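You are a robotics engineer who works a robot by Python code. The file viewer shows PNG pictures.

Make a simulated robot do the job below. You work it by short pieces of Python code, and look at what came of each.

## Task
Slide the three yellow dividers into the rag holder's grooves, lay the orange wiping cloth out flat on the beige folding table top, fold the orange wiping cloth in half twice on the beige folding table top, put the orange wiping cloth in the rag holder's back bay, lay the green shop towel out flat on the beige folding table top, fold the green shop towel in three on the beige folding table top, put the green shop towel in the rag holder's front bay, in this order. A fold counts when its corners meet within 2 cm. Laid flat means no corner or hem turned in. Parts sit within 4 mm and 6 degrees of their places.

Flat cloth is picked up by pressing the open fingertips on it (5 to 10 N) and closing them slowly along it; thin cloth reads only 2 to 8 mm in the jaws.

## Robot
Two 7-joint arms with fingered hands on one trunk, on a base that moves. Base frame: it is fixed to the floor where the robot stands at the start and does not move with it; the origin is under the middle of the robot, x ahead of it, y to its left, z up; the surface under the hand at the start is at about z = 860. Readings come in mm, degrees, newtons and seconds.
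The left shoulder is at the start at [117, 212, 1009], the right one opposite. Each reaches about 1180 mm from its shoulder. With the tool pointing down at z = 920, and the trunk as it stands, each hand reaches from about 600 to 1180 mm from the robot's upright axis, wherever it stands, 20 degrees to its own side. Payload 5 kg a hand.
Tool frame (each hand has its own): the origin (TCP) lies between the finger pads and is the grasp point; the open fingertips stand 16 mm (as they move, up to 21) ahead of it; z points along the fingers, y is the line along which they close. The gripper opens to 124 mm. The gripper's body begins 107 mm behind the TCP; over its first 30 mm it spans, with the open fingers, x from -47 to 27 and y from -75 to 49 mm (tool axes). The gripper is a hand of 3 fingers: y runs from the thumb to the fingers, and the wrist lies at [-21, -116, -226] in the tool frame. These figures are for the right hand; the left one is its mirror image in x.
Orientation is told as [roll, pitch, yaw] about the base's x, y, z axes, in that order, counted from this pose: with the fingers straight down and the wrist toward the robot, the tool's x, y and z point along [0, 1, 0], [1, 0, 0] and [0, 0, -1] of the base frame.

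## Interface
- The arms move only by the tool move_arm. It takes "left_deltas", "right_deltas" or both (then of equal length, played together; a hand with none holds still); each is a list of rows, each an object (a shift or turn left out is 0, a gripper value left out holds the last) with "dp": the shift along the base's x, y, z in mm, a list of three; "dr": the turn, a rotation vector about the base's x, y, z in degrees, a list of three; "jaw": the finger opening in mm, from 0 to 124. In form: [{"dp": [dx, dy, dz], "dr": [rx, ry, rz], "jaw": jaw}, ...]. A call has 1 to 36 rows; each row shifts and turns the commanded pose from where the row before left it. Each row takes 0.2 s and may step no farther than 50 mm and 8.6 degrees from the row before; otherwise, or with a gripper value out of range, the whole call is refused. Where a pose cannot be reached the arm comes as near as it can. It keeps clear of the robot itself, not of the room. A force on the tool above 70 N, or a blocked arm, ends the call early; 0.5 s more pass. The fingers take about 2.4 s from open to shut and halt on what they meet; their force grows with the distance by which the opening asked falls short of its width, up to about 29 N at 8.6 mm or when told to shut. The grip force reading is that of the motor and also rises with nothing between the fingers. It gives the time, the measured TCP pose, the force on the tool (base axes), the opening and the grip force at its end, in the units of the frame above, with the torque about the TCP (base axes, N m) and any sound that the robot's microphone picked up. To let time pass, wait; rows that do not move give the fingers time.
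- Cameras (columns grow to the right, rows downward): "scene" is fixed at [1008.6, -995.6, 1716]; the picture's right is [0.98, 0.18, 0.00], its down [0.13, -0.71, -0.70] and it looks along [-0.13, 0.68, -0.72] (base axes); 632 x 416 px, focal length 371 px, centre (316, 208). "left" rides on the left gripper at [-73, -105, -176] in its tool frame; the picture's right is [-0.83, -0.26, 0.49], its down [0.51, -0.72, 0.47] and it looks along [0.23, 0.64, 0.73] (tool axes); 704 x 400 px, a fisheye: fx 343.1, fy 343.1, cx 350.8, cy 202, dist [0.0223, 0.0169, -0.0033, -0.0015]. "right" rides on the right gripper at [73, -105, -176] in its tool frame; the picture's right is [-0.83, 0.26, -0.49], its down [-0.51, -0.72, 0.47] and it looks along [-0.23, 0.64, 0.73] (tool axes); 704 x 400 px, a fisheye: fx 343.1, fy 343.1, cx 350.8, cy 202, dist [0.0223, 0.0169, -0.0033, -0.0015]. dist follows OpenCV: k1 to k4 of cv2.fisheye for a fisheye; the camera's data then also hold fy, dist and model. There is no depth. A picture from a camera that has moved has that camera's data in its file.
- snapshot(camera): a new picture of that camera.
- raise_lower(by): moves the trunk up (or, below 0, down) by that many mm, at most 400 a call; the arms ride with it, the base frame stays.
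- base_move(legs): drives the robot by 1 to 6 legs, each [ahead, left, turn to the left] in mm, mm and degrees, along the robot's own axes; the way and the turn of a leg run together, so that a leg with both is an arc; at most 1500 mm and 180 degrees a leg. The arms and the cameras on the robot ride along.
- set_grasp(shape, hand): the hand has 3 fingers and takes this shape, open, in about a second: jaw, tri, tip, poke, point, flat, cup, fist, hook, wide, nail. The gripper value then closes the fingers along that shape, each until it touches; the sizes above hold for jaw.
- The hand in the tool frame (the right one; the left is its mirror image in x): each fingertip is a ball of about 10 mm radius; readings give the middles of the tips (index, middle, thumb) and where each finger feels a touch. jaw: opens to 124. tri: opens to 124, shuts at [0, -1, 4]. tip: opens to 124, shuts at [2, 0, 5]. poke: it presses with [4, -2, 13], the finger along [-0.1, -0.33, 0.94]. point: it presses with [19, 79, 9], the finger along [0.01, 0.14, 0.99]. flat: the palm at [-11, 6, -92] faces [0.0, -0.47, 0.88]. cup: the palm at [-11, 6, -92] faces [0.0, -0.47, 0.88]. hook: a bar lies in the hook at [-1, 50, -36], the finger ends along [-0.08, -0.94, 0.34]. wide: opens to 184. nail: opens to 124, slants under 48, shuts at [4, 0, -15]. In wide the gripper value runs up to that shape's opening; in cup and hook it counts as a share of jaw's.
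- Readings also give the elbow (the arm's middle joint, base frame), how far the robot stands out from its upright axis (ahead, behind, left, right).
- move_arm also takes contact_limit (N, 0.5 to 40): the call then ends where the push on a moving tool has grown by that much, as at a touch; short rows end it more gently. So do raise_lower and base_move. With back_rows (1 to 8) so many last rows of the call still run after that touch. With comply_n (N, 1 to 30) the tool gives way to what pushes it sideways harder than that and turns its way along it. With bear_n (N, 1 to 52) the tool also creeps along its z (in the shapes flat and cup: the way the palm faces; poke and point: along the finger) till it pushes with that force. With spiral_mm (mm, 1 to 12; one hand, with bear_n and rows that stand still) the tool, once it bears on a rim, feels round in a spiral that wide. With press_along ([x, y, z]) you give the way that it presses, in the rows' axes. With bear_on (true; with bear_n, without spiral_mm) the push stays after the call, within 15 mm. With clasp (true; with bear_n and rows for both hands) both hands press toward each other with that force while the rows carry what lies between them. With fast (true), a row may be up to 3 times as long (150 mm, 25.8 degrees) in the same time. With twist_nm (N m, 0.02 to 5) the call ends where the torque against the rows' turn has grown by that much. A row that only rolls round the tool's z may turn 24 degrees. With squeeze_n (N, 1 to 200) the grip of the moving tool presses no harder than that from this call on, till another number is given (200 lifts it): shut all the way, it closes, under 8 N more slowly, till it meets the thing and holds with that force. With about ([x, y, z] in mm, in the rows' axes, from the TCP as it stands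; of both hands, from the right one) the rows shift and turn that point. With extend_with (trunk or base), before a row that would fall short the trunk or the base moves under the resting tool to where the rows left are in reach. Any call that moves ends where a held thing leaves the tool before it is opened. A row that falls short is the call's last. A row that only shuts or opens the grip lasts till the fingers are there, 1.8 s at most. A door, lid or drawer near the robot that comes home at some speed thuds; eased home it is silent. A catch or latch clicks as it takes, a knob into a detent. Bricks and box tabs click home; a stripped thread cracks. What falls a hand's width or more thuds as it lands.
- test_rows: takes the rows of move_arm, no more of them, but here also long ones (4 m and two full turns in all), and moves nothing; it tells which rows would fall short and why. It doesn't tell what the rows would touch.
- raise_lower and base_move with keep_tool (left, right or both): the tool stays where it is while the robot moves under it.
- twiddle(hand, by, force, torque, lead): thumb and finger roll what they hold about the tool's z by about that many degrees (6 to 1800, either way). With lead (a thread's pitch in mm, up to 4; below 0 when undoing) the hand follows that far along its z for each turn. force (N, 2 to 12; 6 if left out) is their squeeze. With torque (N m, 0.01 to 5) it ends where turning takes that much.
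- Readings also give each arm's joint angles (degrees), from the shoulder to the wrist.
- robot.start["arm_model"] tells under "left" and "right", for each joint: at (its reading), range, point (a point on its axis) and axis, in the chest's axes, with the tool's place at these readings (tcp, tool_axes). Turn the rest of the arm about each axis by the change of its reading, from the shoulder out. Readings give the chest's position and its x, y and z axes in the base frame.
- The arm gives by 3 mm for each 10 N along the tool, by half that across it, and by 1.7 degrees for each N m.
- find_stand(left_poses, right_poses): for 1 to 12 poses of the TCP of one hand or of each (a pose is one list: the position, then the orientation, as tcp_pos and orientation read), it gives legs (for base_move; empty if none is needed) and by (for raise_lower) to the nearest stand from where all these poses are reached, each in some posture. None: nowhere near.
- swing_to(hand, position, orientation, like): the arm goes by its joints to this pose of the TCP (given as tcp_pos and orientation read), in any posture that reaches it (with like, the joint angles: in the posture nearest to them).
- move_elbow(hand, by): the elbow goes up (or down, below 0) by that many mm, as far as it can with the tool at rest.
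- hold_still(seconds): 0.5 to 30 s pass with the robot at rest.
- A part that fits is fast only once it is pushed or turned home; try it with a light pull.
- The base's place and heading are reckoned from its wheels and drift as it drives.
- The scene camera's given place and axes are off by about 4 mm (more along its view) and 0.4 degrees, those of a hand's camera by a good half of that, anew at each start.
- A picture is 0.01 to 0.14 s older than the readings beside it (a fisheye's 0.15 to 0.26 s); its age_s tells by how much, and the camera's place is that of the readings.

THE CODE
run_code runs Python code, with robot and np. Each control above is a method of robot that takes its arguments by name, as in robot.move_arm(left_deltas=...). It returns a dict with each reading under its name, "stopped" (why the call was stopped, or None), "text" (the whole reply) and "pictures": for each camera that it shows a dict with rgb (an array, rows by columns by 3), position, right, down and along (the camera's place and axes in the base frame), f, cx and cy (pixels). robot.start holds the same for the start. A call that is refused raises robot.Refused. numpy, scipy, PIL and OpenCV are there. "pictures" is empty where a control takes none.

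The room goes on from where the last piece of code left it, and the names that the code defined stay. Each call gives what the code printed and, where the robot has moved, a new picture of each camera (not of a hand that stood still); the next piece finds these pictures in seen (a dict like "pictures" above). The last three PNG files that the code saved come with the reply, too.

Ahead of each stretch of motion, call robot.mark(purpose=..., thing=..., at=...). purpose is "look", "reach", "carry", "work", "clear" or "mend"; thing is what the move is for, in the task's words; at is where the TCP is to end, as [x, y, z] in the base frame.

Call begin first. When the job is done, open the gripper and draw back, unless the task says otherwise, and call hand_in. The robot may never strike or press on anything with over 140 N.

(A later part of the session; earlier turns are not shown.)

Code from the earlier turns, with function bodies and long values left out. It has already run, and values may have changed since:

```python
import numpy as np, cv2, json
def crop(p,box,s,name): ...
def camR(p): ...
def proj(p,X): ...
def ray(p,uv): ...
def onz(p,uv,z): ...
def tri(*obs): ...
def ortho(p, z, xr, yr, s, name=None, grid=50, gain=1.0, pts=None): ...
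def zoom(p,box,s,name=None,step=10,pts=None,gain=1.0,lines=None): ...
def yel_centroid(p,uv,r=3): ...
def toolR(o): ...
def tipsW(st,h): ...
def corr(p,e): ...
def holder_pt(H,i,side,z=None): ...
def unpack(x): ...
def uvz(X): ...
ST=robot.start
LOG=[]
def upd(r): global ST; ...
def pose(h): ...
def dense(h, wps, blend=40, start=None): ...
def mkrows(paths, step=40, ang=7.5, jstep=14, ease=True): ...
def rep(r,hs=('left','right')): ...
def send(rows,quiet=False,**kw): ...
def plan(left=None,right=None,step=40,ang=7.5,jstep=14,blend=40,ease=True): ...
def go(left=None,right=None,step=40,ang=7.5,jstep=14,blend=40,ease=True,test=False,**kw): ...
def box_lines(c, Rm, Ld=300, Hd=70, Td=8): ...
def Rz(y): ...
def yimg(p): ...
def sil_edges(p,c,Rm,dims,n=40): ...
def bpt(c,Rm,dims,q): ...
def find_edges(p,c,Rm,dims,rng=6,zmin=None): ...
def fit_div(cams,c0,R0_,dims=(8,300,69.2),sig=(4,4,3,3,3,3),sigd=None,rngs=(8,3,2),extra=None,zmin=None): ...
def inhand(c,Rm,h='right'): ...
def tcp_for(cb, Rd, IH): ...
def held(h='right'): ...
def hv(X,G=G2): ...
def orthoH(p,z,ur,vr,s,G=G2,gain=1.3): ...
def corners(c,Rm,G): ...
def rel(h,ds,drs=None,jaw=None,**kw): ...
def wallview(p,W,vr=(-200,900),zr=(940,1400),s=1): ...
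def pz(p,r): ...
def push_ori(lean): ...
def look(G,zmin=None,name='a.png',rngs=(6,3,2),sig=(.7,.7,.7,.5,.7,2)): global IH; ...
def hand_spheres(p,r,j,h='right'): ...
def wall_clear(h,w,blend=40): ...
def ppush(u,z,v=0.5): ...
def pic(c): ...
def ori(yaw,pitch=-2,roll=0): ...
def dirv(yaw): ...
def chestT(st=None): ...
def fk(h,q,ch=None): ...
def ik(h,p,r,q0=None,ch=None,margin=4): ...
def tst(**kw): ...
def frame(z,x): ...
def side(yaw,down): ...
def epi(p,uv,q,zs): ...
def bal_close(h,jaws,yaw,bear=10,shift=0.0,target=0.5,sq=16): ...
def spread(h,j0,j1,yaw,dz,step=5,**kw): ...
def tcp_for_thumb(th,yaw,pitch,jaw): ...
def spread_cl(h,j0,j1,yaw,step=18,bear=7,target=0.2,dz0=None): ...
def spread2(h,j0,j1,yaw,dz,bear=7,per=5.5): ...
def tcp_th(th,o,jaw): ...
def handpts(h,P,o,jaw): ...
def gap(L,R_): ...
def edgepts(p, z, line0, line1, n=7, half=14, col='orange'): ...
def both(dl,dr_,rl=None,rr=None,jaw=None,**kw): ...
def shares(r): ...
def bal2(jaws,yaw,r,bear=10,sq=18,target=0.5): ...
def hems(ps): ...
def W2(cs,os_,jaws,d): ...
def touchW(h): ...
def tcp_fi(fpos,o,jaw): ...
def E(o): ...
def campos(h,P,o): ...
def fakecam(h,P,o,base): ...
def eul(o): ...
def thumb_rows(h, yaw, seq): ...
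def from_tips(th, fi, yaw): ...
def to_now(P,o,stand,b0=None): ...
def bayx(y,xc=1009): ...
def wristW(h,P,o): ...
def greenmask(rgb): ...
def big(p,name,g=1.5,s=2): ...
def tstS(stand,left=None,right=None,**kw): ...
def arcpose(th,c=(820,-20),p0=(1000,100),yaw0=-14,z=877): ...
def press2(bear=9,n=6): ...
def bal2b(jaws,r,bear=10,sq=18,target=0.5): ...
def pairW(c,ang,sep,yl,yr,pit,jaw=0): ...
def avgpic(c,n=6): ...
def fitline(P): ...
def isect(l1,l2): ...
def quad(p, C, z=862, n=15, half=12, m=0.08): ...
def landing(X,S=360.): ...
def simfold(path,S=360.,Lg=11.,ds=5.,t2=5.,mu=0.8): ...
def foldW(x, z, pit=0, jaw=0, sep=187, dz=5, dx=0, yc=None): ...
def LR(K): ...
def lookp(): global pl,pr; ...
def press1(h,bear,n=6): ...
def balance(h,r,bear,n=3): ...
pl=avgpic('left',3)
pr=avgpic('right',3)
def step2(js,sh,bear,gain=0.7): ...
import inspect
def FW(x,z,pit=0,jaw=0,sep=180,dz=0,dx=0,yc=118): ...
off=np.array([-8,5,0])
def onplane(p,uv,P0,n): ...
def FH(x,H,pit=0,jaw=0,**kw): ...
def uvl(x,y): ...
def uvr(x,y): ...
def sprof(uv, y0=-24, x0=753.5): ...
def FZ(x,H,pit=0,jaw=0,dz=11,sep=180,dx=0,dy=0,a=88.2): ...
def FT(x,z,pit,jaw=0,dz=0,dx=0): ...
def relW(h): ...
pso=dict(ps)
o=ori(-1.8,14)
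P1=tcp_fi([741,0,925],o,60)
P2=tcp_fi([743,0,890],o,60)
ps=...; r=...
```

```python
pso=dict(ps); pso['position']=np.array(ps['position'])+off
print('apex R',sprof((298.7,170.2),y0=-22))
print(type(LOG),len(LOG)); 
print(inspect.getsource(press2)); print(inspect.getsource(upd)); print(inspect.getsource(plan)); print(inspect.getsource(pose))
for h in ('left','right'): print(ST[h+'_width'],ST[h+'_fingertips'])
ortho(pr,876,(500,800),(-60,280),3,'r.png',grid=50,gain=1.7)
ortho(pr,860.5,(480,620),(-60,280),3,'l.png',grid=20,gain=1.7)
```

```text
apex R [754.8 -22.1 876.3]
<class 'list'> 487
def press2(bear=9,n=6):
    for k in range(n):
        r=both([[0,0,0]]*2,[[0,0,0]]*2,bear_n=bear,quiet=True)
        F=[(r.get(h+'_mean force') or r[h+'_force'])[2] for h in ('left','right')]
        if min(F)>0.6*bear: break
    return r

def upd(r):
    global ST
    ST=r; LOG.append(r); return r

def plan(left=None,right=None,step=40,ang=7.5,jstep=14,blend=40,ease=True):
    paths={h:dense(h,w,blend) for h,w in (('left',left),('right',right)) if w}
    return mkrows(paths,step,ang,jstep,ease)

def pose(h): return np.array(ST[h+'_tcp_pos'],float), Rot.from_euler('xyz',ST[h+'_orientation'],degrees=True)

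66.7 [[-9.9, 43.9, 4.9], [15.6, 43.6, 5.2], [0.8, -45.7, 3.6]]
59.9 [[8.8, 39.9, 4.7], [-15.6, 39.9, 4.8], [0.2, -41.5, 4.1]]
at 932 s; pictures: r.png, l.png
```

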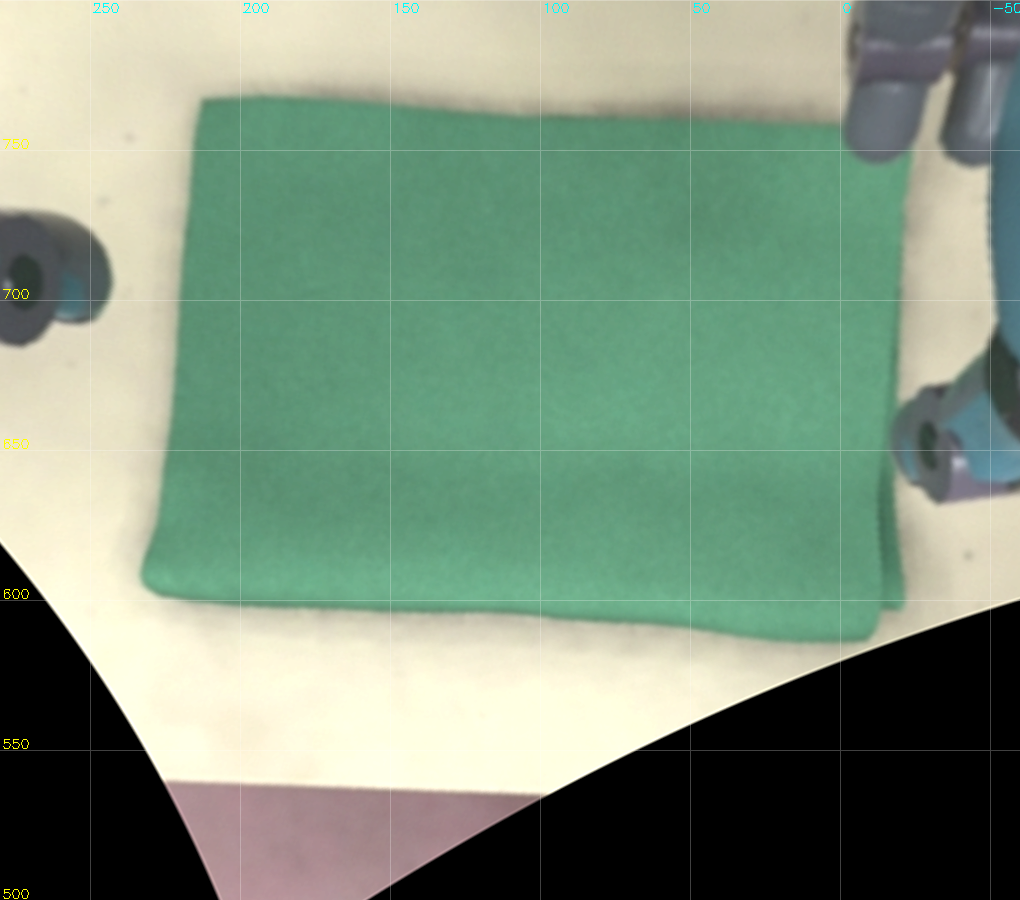

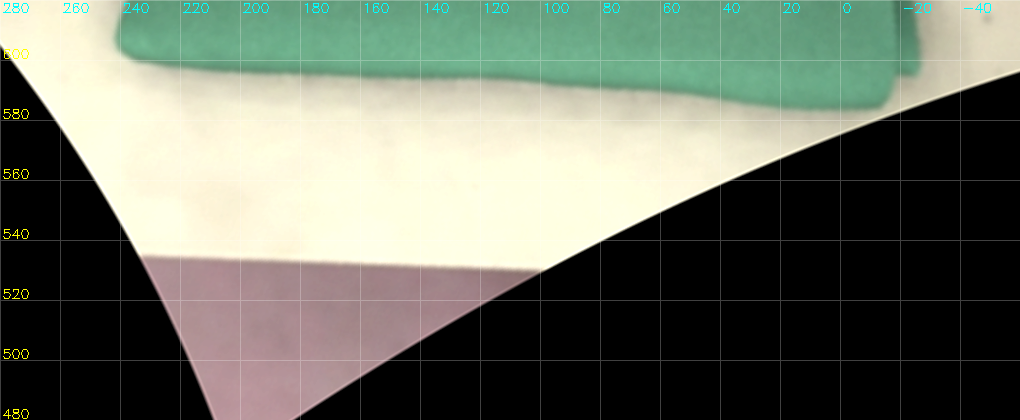

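```python
def edgeX(y): return 529.7+(y-100)*0.040
def FE(u,zf,pit,jaw,ul=None):
    # fingers' mean tip u inside the table's edge, at height zf
    out=[]
    for y0,uu in ((190,u if ul is None else ul),(22,u)):
        y=y0+(100-uu)*0.04; o=ori(-2.3,pit)
        out.append((tcp_fi([edgeX(y)+uu,y,zf],o,jaw),o,jaw))
    return tuple(out)
seq=[FE(110,945,-8,100),FE(102,905,-15,110),FE(102,876,-15,110),FE(20,876,-42,110),FE(20,876,-44,28),FE(9,876,-44,6),FE(25,910,-40,0),FE(90,975,-20,0),FE(160,1040,0,0),FE(180,1120,0,0)]
for w in seq: print(w[0][0].round(0),w[1][0].round(0))
for st in ((0,141,-0.2),(-50,141,-0.2),(-100,141,-0.2),(-50,100,-0.2),(-100,60,-0.2)):
    print(st); tstS(st,**LR(seq),step=60,ang=10)
```

```text
[583. 192. 942.] [576.  24. 942.]
[571. 193. 893.] [564.  25. 893.]
[571. 193. 864.] [564.  25. 864.]
[501. 195. 836.] [495.  27. 836.]
[532. 194. 863.] [525.  26. 863.]
[529. 194. 871.] [522.  26. 871.]
[547. 193. 908.] [540.  25. 908.]
[612. 191. 977.] [605.  23. 977.]
[ 683.  188. 1046.] [ 676.   20. 1046.]
[ 703.  187. 1126.] [ 696.   19. 1126.]
(0, 141, -0.2)
21 rows: right hand would fall short: row 5, 6, 7, 8, 9, 10, 11, 12, 13, 14, 15, 16, 17 (row 5: joint 3, 5 at its end (1 is at the shoulder); short by 32.0 mm and 6.0 degrees; another posture of the arm reaches the last pose; with extend_with the robot looks for a place from which the rows are in reach)
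(-50, 141, -0.2)
21 rows: right hand would fall short: row 5, 6, 7, 8, 9, 10, 11, 12, 13, 14, 15, 16, 17 (row 5: joint 3, 5 at its end (1 is at the shoulder); short by 23.0 mm and 5.0 degrees; another posture of the arm reaches the last pose; with extend_with the robot looks for a place from which the rows are in reach)
(-100, 141, -0.2)
21 rows: right hand would fall short: row 5, 6, 7, 8, 9, 10, 11, 12, 13, 14, 15, 16, 17 (row 5: joint 3, 5 at its end (1 is at the shoulder); short by 21.0 mm and 4.0 degrees; another posture of the arm reaches the last pose; with extend_with the robot looks for a place from which the rows are in reach)
(-50, 100, -0.2)
21 rows: right hand would fall short: row 5, 6, 7, 8, 9, 10, 11, 12, 13, 14, 15, 16, 17 (row 5: joint 3, 5 at its end (1 is at the shoulder); short by 7.0 mm and 2.0 degrees; another posture of the arm reaches the last pose; with extend_with the robot looks for a place from which the rows are in reach)
(-100, 60, -0.2)
21 rows: right hand would fall short: row 6, 7, 8, 9, 10, 11, 12, 13, 14, 15, 16 (row 6: joint 3, 5 at its end (1 is at the shoulder); short by 13.0 mm and 5.0 degrees; another posture of the arm reaches the last pose; with extend_with the robot looks for a place from which the rows are in reach)
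at 932 s; pictures: scene
```

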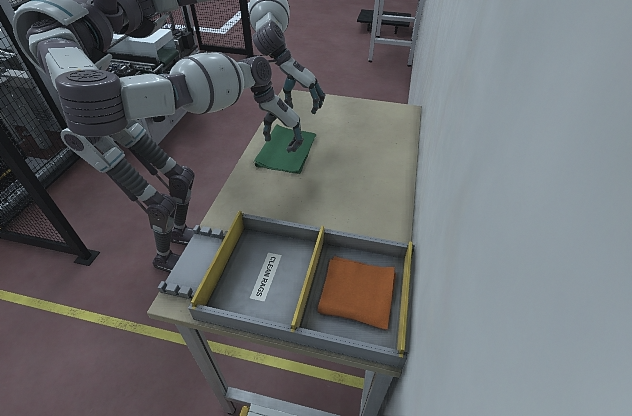

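```python
am=robot.start['arm_model']
for h in ('left','right'):
    print(h,[ (j['range']) for j in (am[h]['joints'] if isinstance(am[h],dict) and 'joints' in am[h] else am[h])] if True else '')
print(am['right'])
print(ST['left_joint angles'],ST['right_joint angles'],ST['chest position'],ST['chest axes'],ST['left_elbow'],ST['right_elbow'])
seenz=set()
for r_ in [robot.start]+LOG:
    if 'chest position' in r_:
        key=round(r_['chest position'][2]/40)
        if key not in seenz: seenz.add(key); print(r_['chest position'],r_['chest axes'][0],r_['robot x, y, heading'])
def shiftW(W_,d): return [(P+np.array(d),o,j) for P,o,j in W_]
for st in ((-100,141,-0.2),(-200,141,-0.2),(-150,60,-0.2),(-150,-40,-0.2)):
  for dz in (100,200):
    print(st,dz); L_=LR(seq[:7]); tstS(st,left=shiftW(L_['left'],[0,0,dz]),right=shiftW(L_['right'],[0,0,dz]),step=60,ang=10)
```

```text
Traceback (most recent call last):
  File "code391", line 3, in <module>
    print(h,[ (j['range']) for j in (am[h]['joints'] if isinstance(am[h],dict) and 'joints' in am[h] else am[h])] if True else '')
               ~^^^^^^^^^
TypeError: string indices must be integers, not 'str'
at 932 s; pictures: none, as the robot has not moved
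```

```python
print(am['right']); print(am['left'])
print(ST['left_joint angles'],ST['right_joint angles'],ST['chest position'],ST['chest axes'],ST['left_elbow'],ST['right_elbow'])
seenz=set()
for r_ in [robot.start]+LOG:
    if 'chest position' in r_:
        key=round(r_['chest position'][2]/40)
        if key not in seenz: seenz.add(key); print(r_['chest position'],r_['chest axes'][0],r_['robot x, y, heading'])
def shiftW(W_,d): return [(P+np.array(d),o,j) for P,o,j in W_]
for st in ((-100,141,-0.2),(-200,141,-0.2),(-150,60,-0.2),(-150,-40,-0.2)):
  for dz in (100,200):
    print(st,dz); L_=LR(seq[:7]); tstS(st,left=shiftW(L_['left'],[0,0,dz]),right=shiftW(L_['right'],[0,0,dz]),step=60,ang=10)
```

```text
{'at': [129.84, 49.16, -41.66, 109.23, -107.64, 113.91, -133.85], 'range': [[-66.0, 170.0], [-23.0, 147.0], [-147.0, 147.0], [2.0, 144.0], [-164.0, 164.0], [-115.0, 115.0], [-172.0, 172.0]], 'point': [[20.0, -128.0, 0.0], [20.0, -211.7, 0.0], [92.1, -320.3, 60.1], [256.9, -558.1, 232.6], [237.1, -485.4, 357.4], [161.2, -287.3, 570.0], [214.8, -287.3, 557.6]], 'axis': [[0.0, -1.0, 0.0], [0.6407, 0.0, -0.7678], [0.5021, -0.7566, 0.4189], [-0.8599, -0.4885, 0.1483], [-0.2526, 0.6596, 0.7079], [-0.1621, 0.6924, -0.703], [0.9744, -0.0001, -0.2248]], 'slides': [False, False, False, False, False, False, False], 'tcp': [394.9, -266.0, 471.7], 'tool_axes': [[-0.0001, 1.0, -0.0005], [0.7659, 0.0004, 0.6429], [0.6429, -0.0003, -0.7659]]}
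{'at': [139.19, 59.45, -44.16, 119.18, 87.83, -115.17, 53.65], 'range': [[-66.0, 170.0], [-23.0, 147.0], [-147.0, 147.0], [2.0, 144.0], [-164.0, 164.0], [-115.0, 115.0], [-172.0, 172.0]], 'point': [[20.0, 127.9, 0.0], [20.0, 211.7, 0.0], [67.7, 335.3, 55.2], [173.5, 611.0, 217.2], [139.8, 528.8, 332.8], [51.6, 309.8, 518.5], [105.2, 309.8, 506.1]], 'axis': [[0.0, -1.0, 0.0], [-0.7569, 0.0, 0.6535], [-0.3322, -0.8611, -0.3848], [0.9311, -0.3647, 0.0123], [0.2937, 0.729, -0.6182], [-0.181, -0.5926, -0.7849], [-0.9744, -0.0001, 0.2248]], 'slides': [False, False, False, False, False, False, False], 'tcp': [285.2, 288.5, 420.2], 'tool_axes': [[-0.0001, 1.0, 0.0], [0.766, 0.0, 0.6429], [0.6429, 0.0001, -0.766]]}
[120.8, 38.8, -102.2, 114.1, 53.2, -72.1, 82.6] [124.0, 46.5, -107.1, 113.2, -111.0, 69.9, -106.4] [48.1, 141.8, 1270.9] [[0.9051, -0.003, -0.4252], [0.0033, 1.0, 0.0], [0.4252, -0.0014, 0.9051]] [463.7, 623.1, 1293.3] [415.1, -395.7, 1304.5]
[101.8, -0.3, 1022.5] [0.766, 0.0, -0.6429] [-1.3, 0.7, -0.1]
[102.6, -0.5, 1019.4] [0.7643, 0.0, -0.6448] [-1.3, 0.7, -0.1]
[20.2, 204.3, 1270.6] [0.9046, 0.0042, -0.4262] [-30.5, 204.4, 0.2]
(-100, 141, -0.2) 100
15 rows: right hand would fall short: row 6, 7, 8, 9, 10, 11, 12, 13, 14, 15 (row 6: joint 3, 5 at its end (1 is at the shoulder); short by 22.0 mm and 9.0 degrees; another posture of the arm reaches the last pose; with extend_with the robot looks for a place from which the rows are in reach)
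(-100, 141, -0.2) 200
15 rows: right hand would fall short: row 7, 8, 9, 10, 11, 12, 13, 14 (row 7: joint 3, 4, 5 at its end (1 is at the shoulder); short by 13.0 mm and 10.0 degrees; another posture of the arm reaches the last pose; with extend_with the robot looks for a place from which the rows are in reach)
(-200, 141, -0.2) 100
15 rows: right hand would fall short: row 6, 7, 8, 9, 10, 11, 12, 13, 14, 15 (row 6: joint 5 at its end (1 is at the shoulder); short by 21.0 mm and 9.0 degrees; another posture of the arm reaches the last pose; with extend_with the robot looks for a place from which the rows are in reach)
(-200, 141, -0.2) 200
16 rows: right hand would fall short: row 7, 8, 9, 10, 11, 12, 13, 14, 15 (row 7: joint 3, 5 at its end (1 is at the shoulder); short by 6.0 mm and 3.0 degrees; another posture of the arm reaches the last pose; with extend_with the robot looks for a place from which the rows are in reach)
(-150, 60, -0.2) 100
15 rows: right hand would fall short: row 7, 8, 9, 10, 11, 12, 13, 14 (row 7: joint 3, 5 at its end (1 is at the shoulder); short by 10.0 mm and 8.0 degrees; another posture of the arm reaches the last pose; with extend_with the robot looks for a place from which the rows are in reach)
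(-150, 60, -0.2) 200
16 rows: every row is in reach
(-150, -40, -0.2) 100
16 rows: every row is in reach
(-150, -40, -0.2) 200
17 rows: every row is in reach
at 932 s; pictures: scene
```

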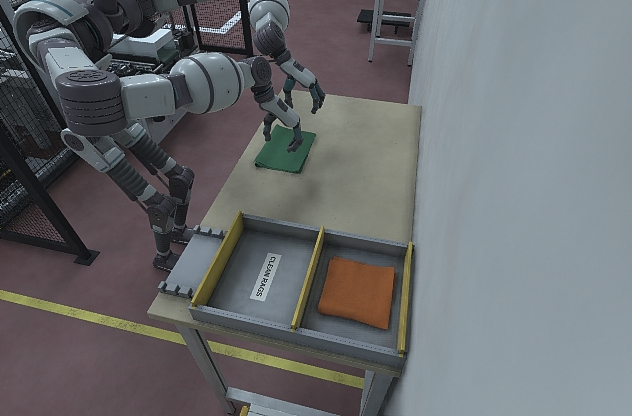

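```python
ps=avgpic('scene',8); pso=dict(ps); pso['position']=np.array(ps['position'])+off
ortho(pso,936,(480,960),(-680,-260),2.2,'l.png',grid=50,gain=1.5)
ortho(pso,918.4,(480,960),(-680,-260),2.2,'r.png',grid=50,gain=1.5)
def BW(x,z,pit,jaw=0,yc=-474,sep=168):
    a=np.radians(87.7); d=sep*np.array([np.cos(a),np.sin(a),0]); c=np.array([x,yc-(x-760)*0.04,z])
    return (c+d/2,ori(-2.3,pit),jaw),(c-d/2,ori(-2.3,pit),jaw)
seq2=[BW(760,1120,0,yc=-100),BW(830,1110,0),BW(850,1020,0),BW(720,893,-10),BW(700,900,0,40),BW(720,1050,0,60)]
for st in ((-100,-60,-0.2),(-100,-120,-0.2),(-60,-180,-0.2),(-120,-180,-0.2),(0,-180,-0.2)):
    print(st); tstS(st,**LR(seq+seq2),step=90,ang=14)
```

```text
(-100, -60, -0.2)
32 rows: left hand would fall short: row 25 (row 25: joint 2 at its end (1 is at the shoulder); short by 8.0 mm and 0.0 degrees; the last pose is in reach with the trunk moved by -50.0 mm; with extend_with the robot looks for a place from which the rows are in reach)
(-100, -120, -0.2)
32 rows: every row is in reach
(-60, -180, -0.2)
33 rows: every row is in reach
(-120, -180, -0.2)
33 rows: every row is in reach
(0, -180, -0.2)
33 rows: right hand would fall short: row 10 (row 10: joint 2, 6 at its end (1 is at the shoulder); short by 4.0 mm and 1.0 degrees; another posture of the arm reaches the last pose; with extend_with the robot looks for a place from which the rows are in reach)
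at 932 s; pictures: scene, l.png, r.png
```

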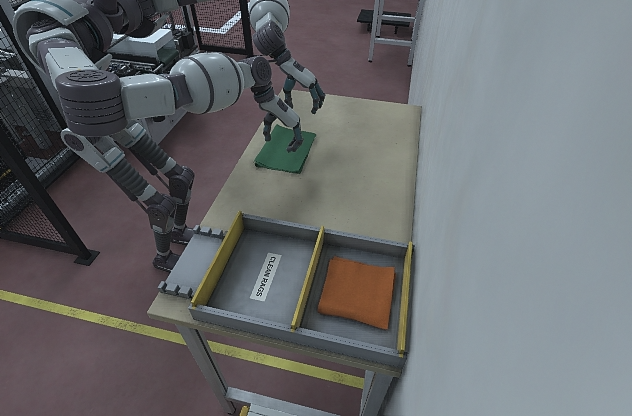

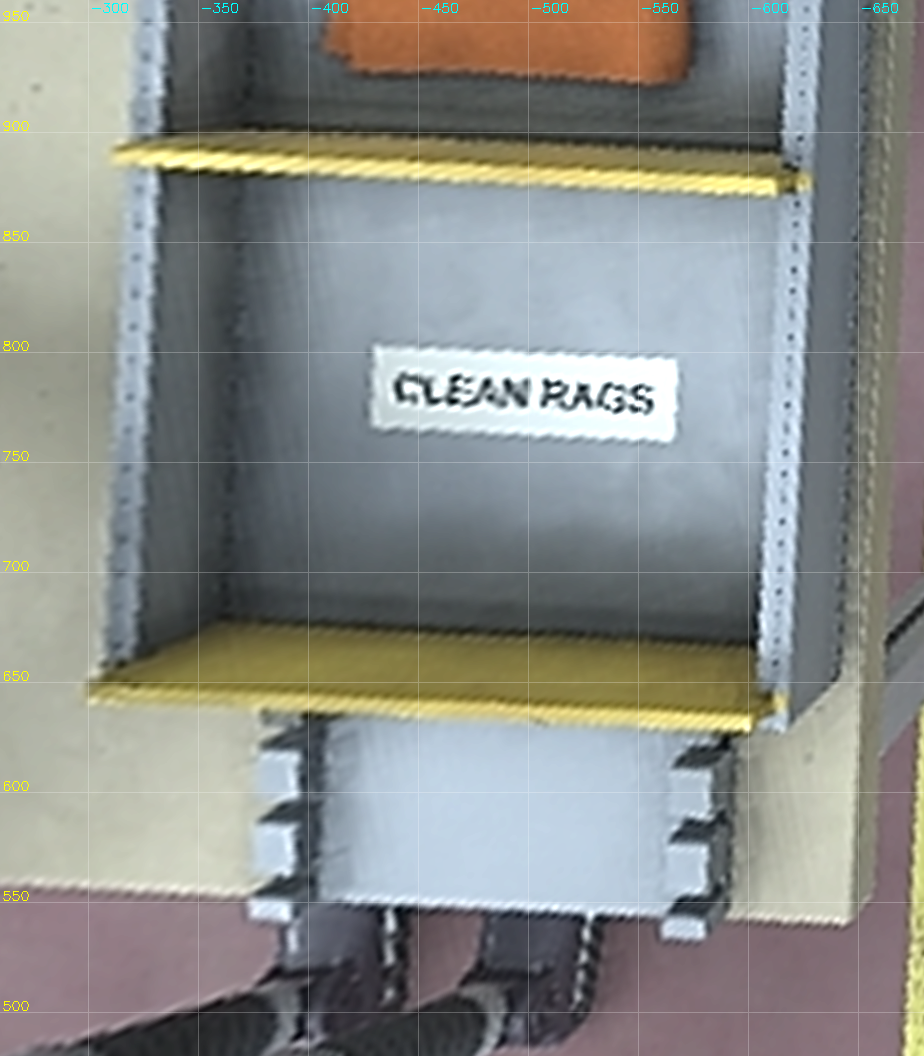

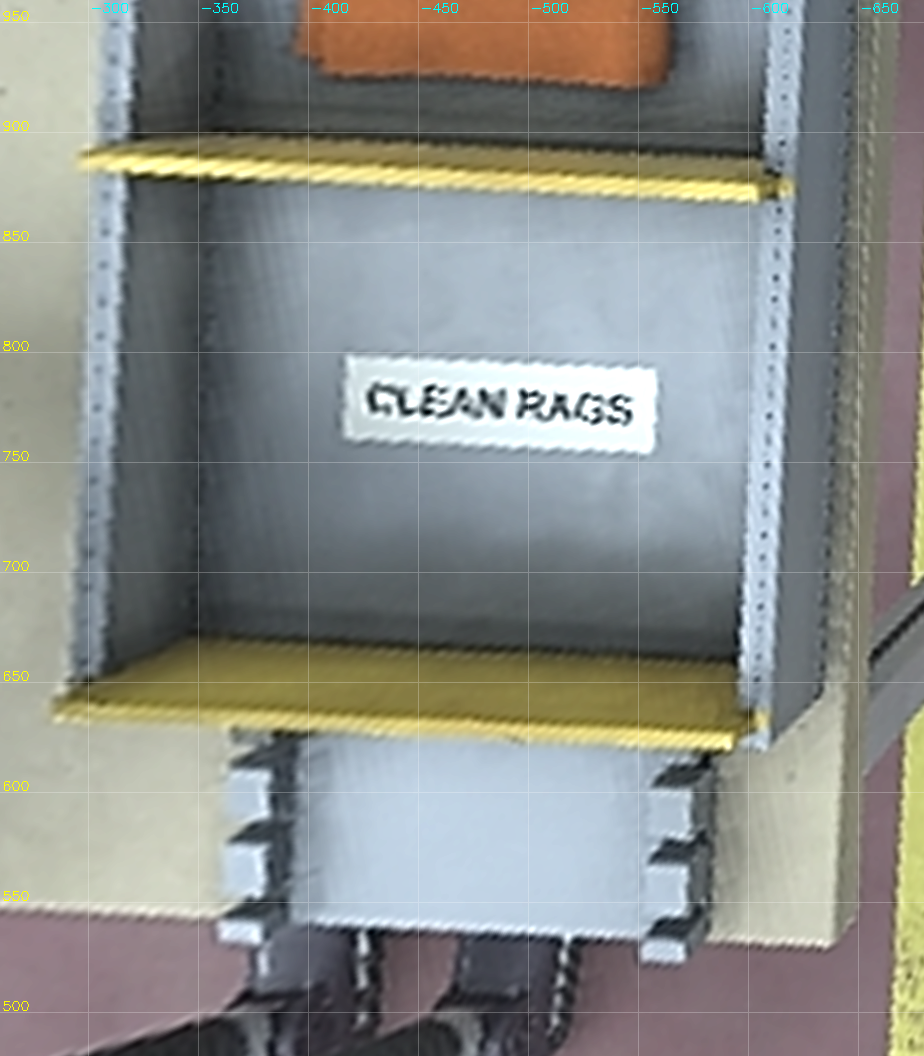

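```python
for nm,uv in (('fence foot',(88,257)),('fence bottom rail',(40,238)),('fence rail 2',(0,225)),('cart',(204,100)),('cart2',(150,138)),('right foot',(165,265))): print(nm,onz(pso,uv,0).round(0))
big(ps,'s.png',1.3)
st=(-90,-160,-0.2)
Pl,ol=pose('left'); Pr,orr=pose('right')
tstS(st,left=[(Pl,ol,70)],right=[(Pr,orr,60)],step=30)
def BW(x,z,pit,jaw=0,yc=-457,sep=168):
    a=np.radians(87.7); d=sep*np.array([np.cos(a),np.sin(a),0]); c=np.array([x,yc-(x-760)*0.04,z])
    return (c+d/2,ori(-2.3,pit),jaw),(c-d/2,ori(-2.3,pit),jaw)
seq2=[BW(760,1120,0,yc=-100),BW(830,1110,0),BW(850,1020,0),BW(720,893,-10),BW(700,900,0,40),BW(720,1050,0,60)]
tstS(st,**LR(seq+seq2),step=90,ang=14)
seq3=seq[:4]+[FE(20,876,-55,28),FE(9,876,-52,6)]
tstS(st,**LR(seq3),step=90,ang=14)
```

```text
fence foot [-505.   16.   -0.]
fence bottom rail [-867.   88.    0.]
fence rail 2 [-1177.   133.     0.]
cart [-531. 1761.    0.]
cart2 [-721. 1141.    0.]
right foot [-51.  47.   0.]
11 rows: every row is in reach
32 rows: every row is in reach
14 rows: every row is in reach
at 932 s; pictures: scene, s.png
```

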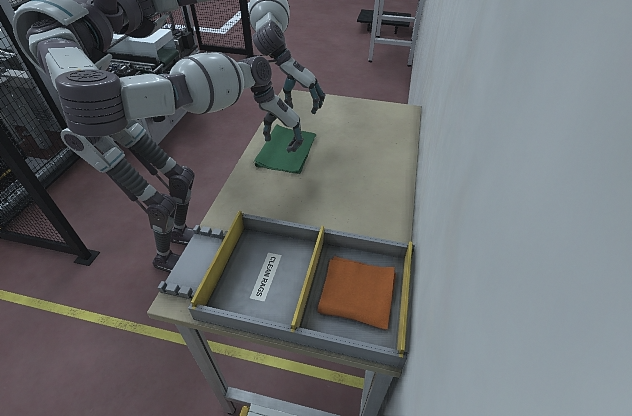

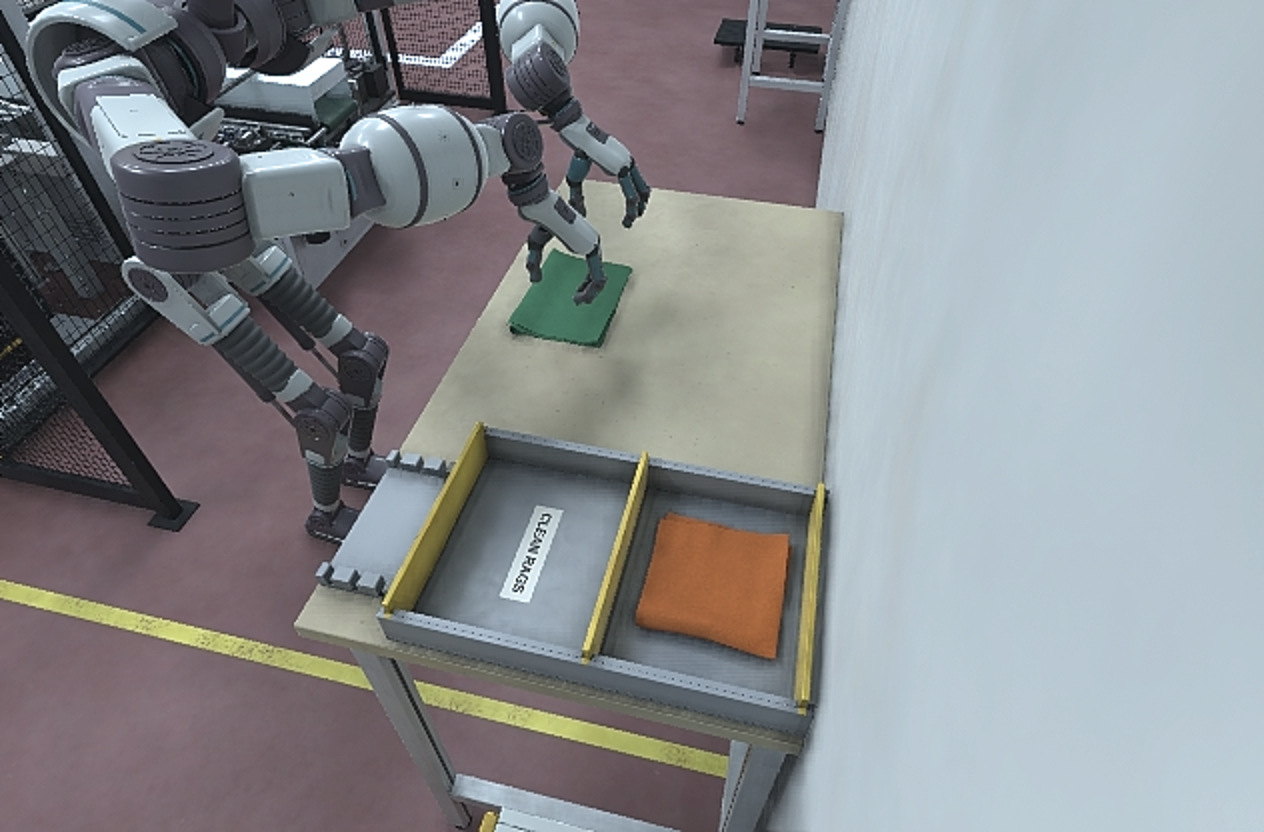

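```python
robot.mark(purpose='reach',thing='green shop towel',at=[570,108,893])
r=upd(robot.base_move(legs=[[-80,-305,0]],keep_tool='both')); rep(r)
print(r['robot x, y, heading'],r['left_joint angles'],r['right_joint angles'],r['left_elbow'],r['right_elbow'])
lookp(); ps=avgpic('scene',8); big(ps,'s.png',1.3)
ortho(pr,876,(500,800),(-60,280),3,'r.png',grid=50,gain=1.7)
```

```text
left [722.5, 202.2, 993.7] [-0.2, 0.0, -1.2] F [-0.9, -0.7, 0.0] T [-0.01, 0.02, 0.03] w 66.7 g 0.1
right [685.7, 15.7, 968.0] [0.0, 14.1, -1.4] F [0.7, 0.1, -0.4] T [0.0, -0.02, -0.02] w 59.9 g 0.1
  | stops so far: 1
[-80.7, -156.1, 0.2] [120.4, 61.9, -103.1, 100.0, 65.0, -53.2, 46.9] [118.9, 9.3, -102.1, 82.6, -107.3, 73.8, -100.7] [242.6, 464.1, 1285.8] [461.5, -408.0, 1291.8]
at 939 s; pictures: scene, right, left, a.png, s.png, r.png
```

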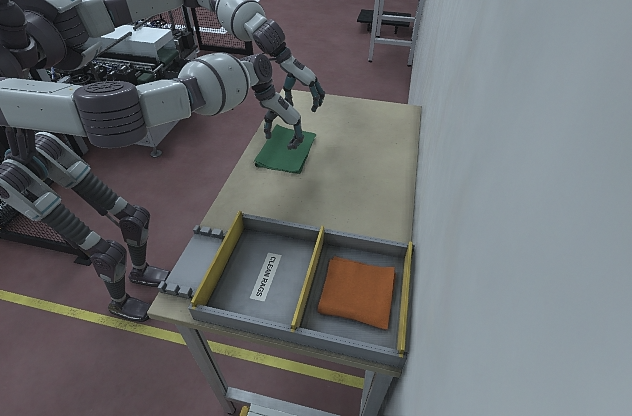

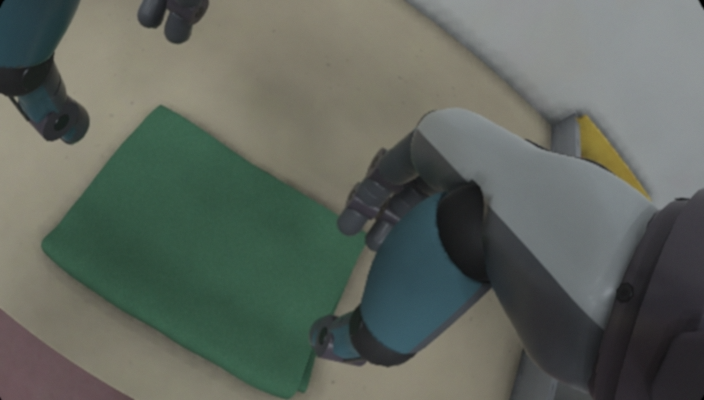

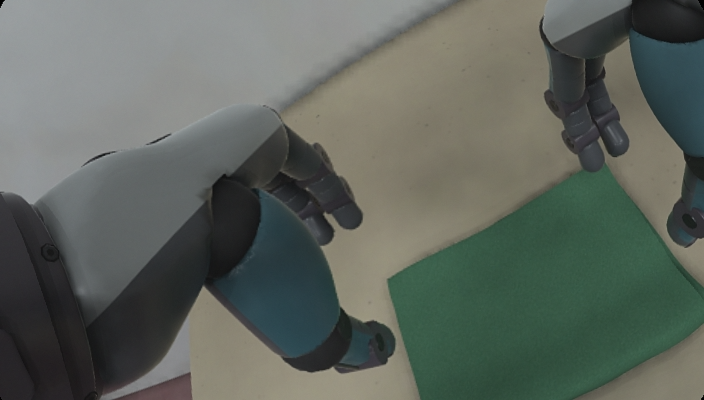

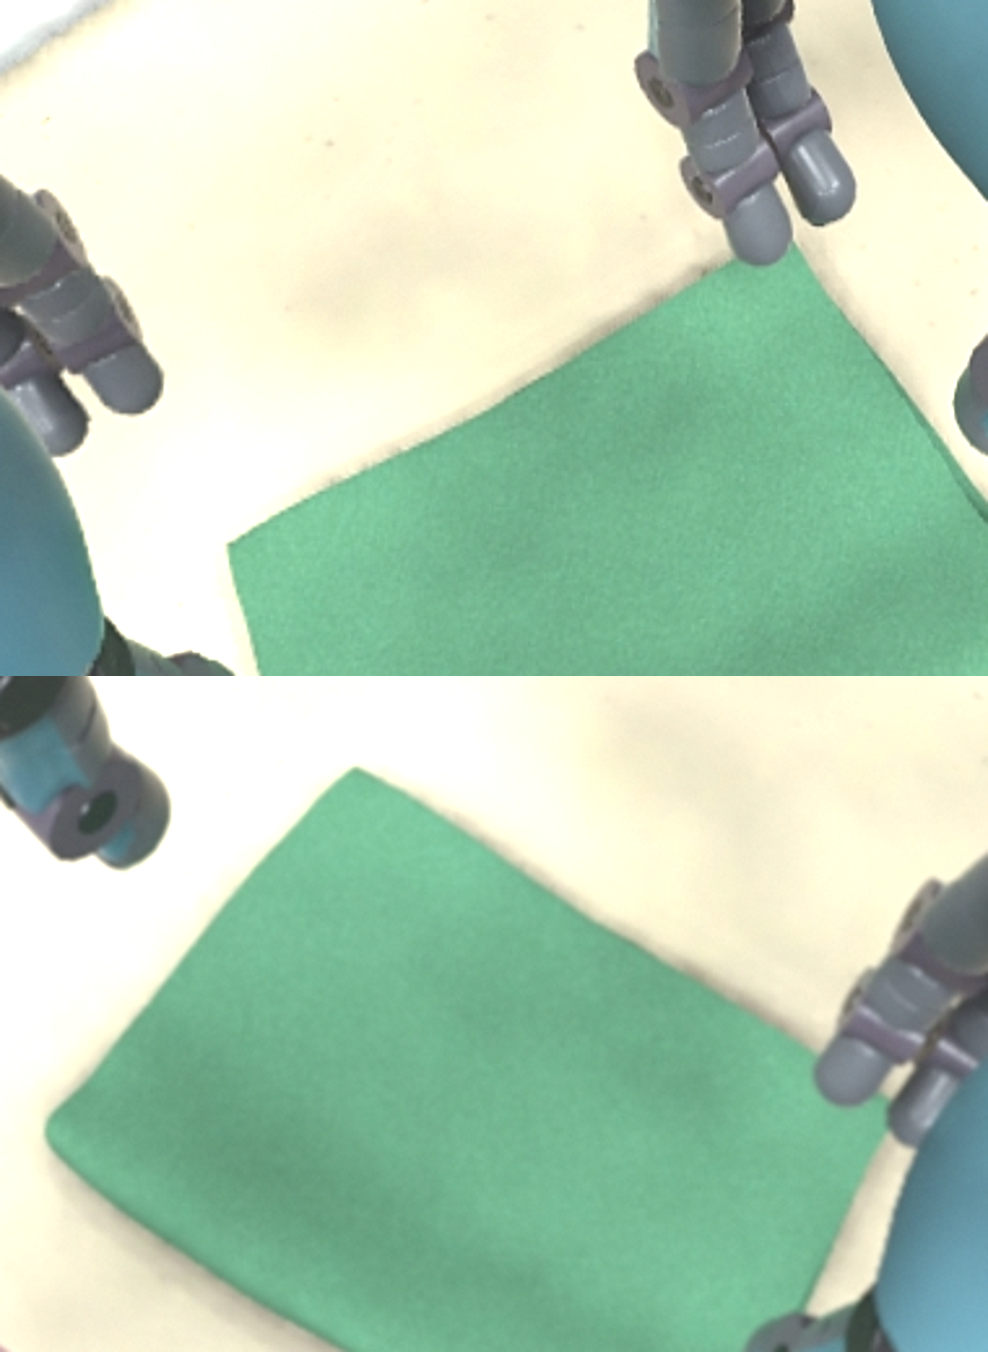

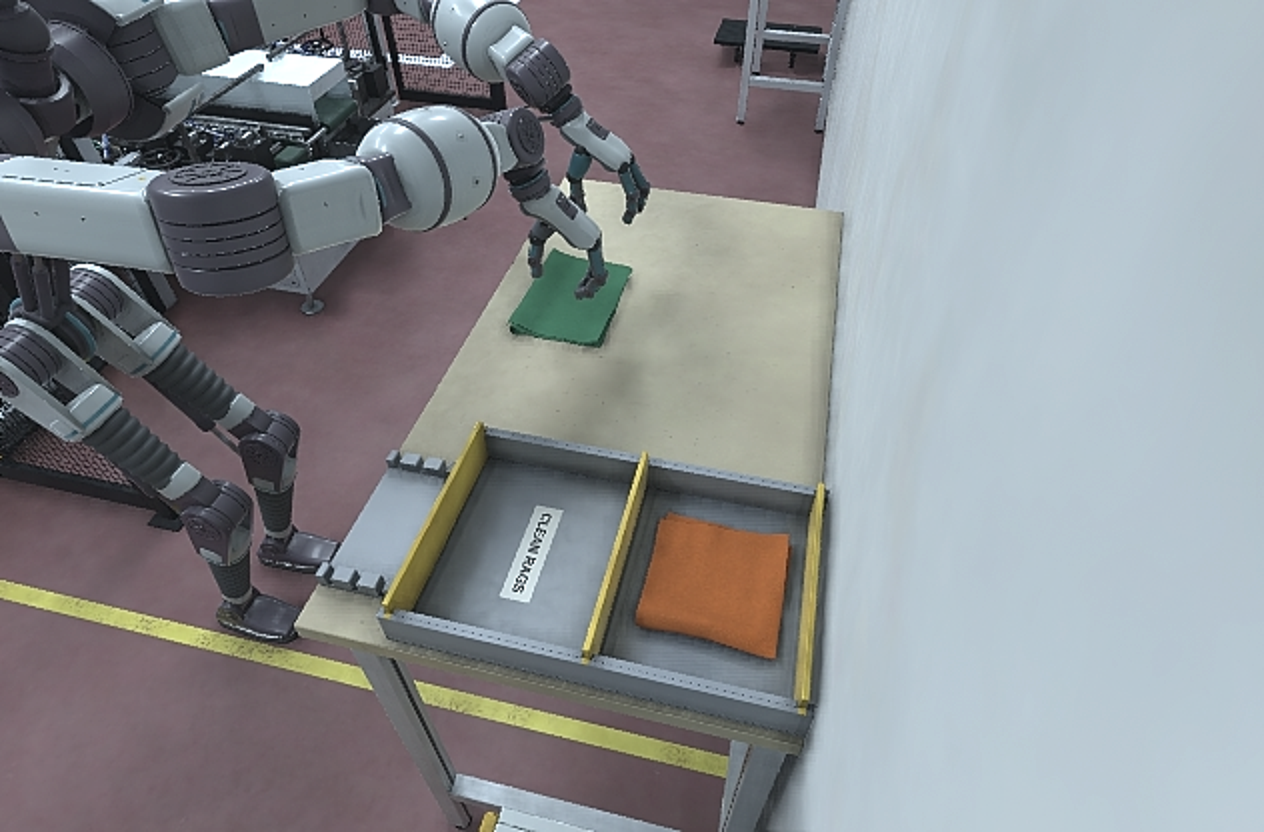

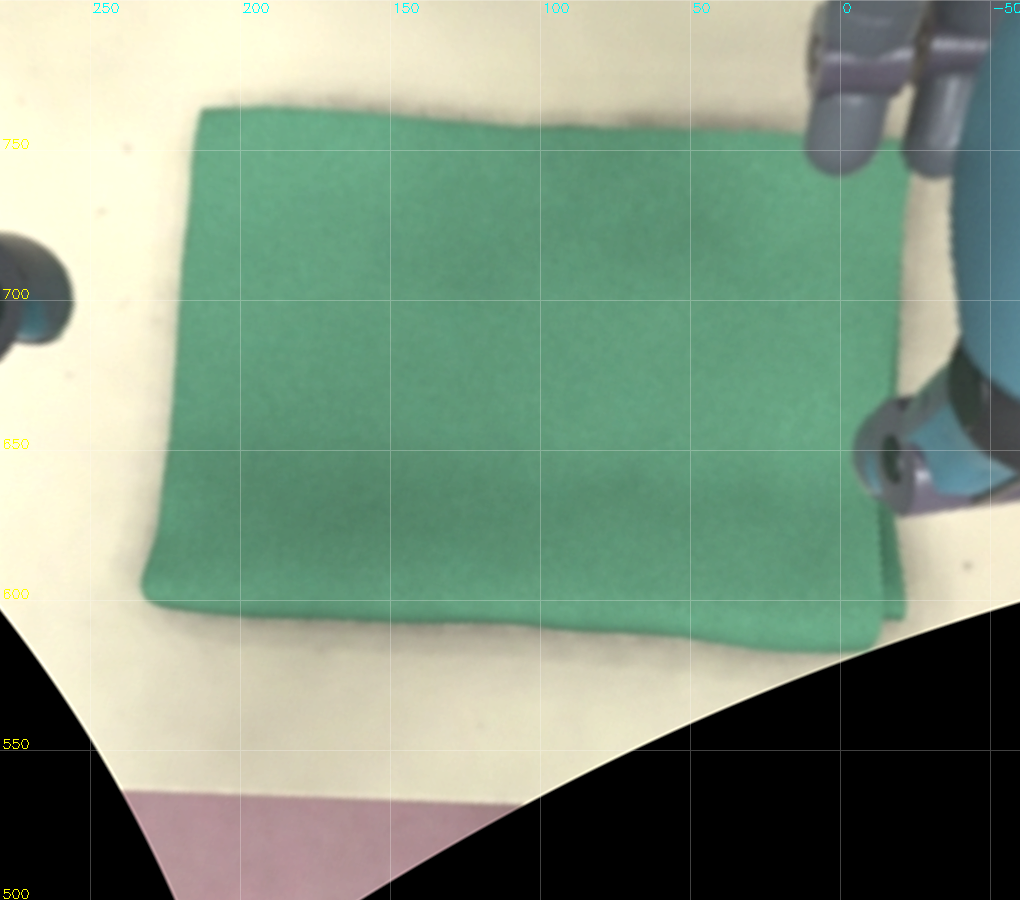

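```python
off=np.array([-11.6,5,0])
def edgeX(y): return 526.1+(y-100)*0.040
K=[FE(104,950,-16,116),FE(100,908,-24,116)]
r=tst(**LR(K),step=25,ang=6,jstep=10,blend=20)
if 'every row' in r['text']:
    robot.mark(purpose='reach',thing='green shop towel',at=[565,108,885])
    r=go(**LR(K),step=25,ang=6,jstep=10,blend=20)
    r=upd(robot.hold_still(seconds=0.5))
    print(tipsW(ST,'left').round(1),tipsW(ST,'right').round(1))
    pl=avgpic('left',4); pr=avgpic('right',4); big(pl,'l.png',1.8); big(pr,'r.png',1.8)
```

```text
10 rows: every row is in reach
left [565.5, 190.3, 884.0] [-0.7, -24.1, -2.9] F [1.2, 3.6, -0.6] T [-0.34, -0.17, -0.6] w 117.1 g 0.0
right [556.6, 26.0, 885.4] [1.2, -23.9, -1.7] F [-0.4, -4.0, 1.5] T [0.54, 0.15, 0.67] w 116.0 g 0.0
  | left joints allow a turn about the tool's z of: [40.0, -30.0] / right joints allow a turn about the tool's z of: [30.0, -40.0] / stops so far: 1
[[628.5 178.9 906.6]
 [629.9 203.6 906.2]
 [504.6 193.6 852.9]] [[621.1  33.  908.2]
 [619.3   7.3 908.1]
 [495.   28.2 855.5]]
at 941 s; pictures: scene, right, left, l.png, r.png
```

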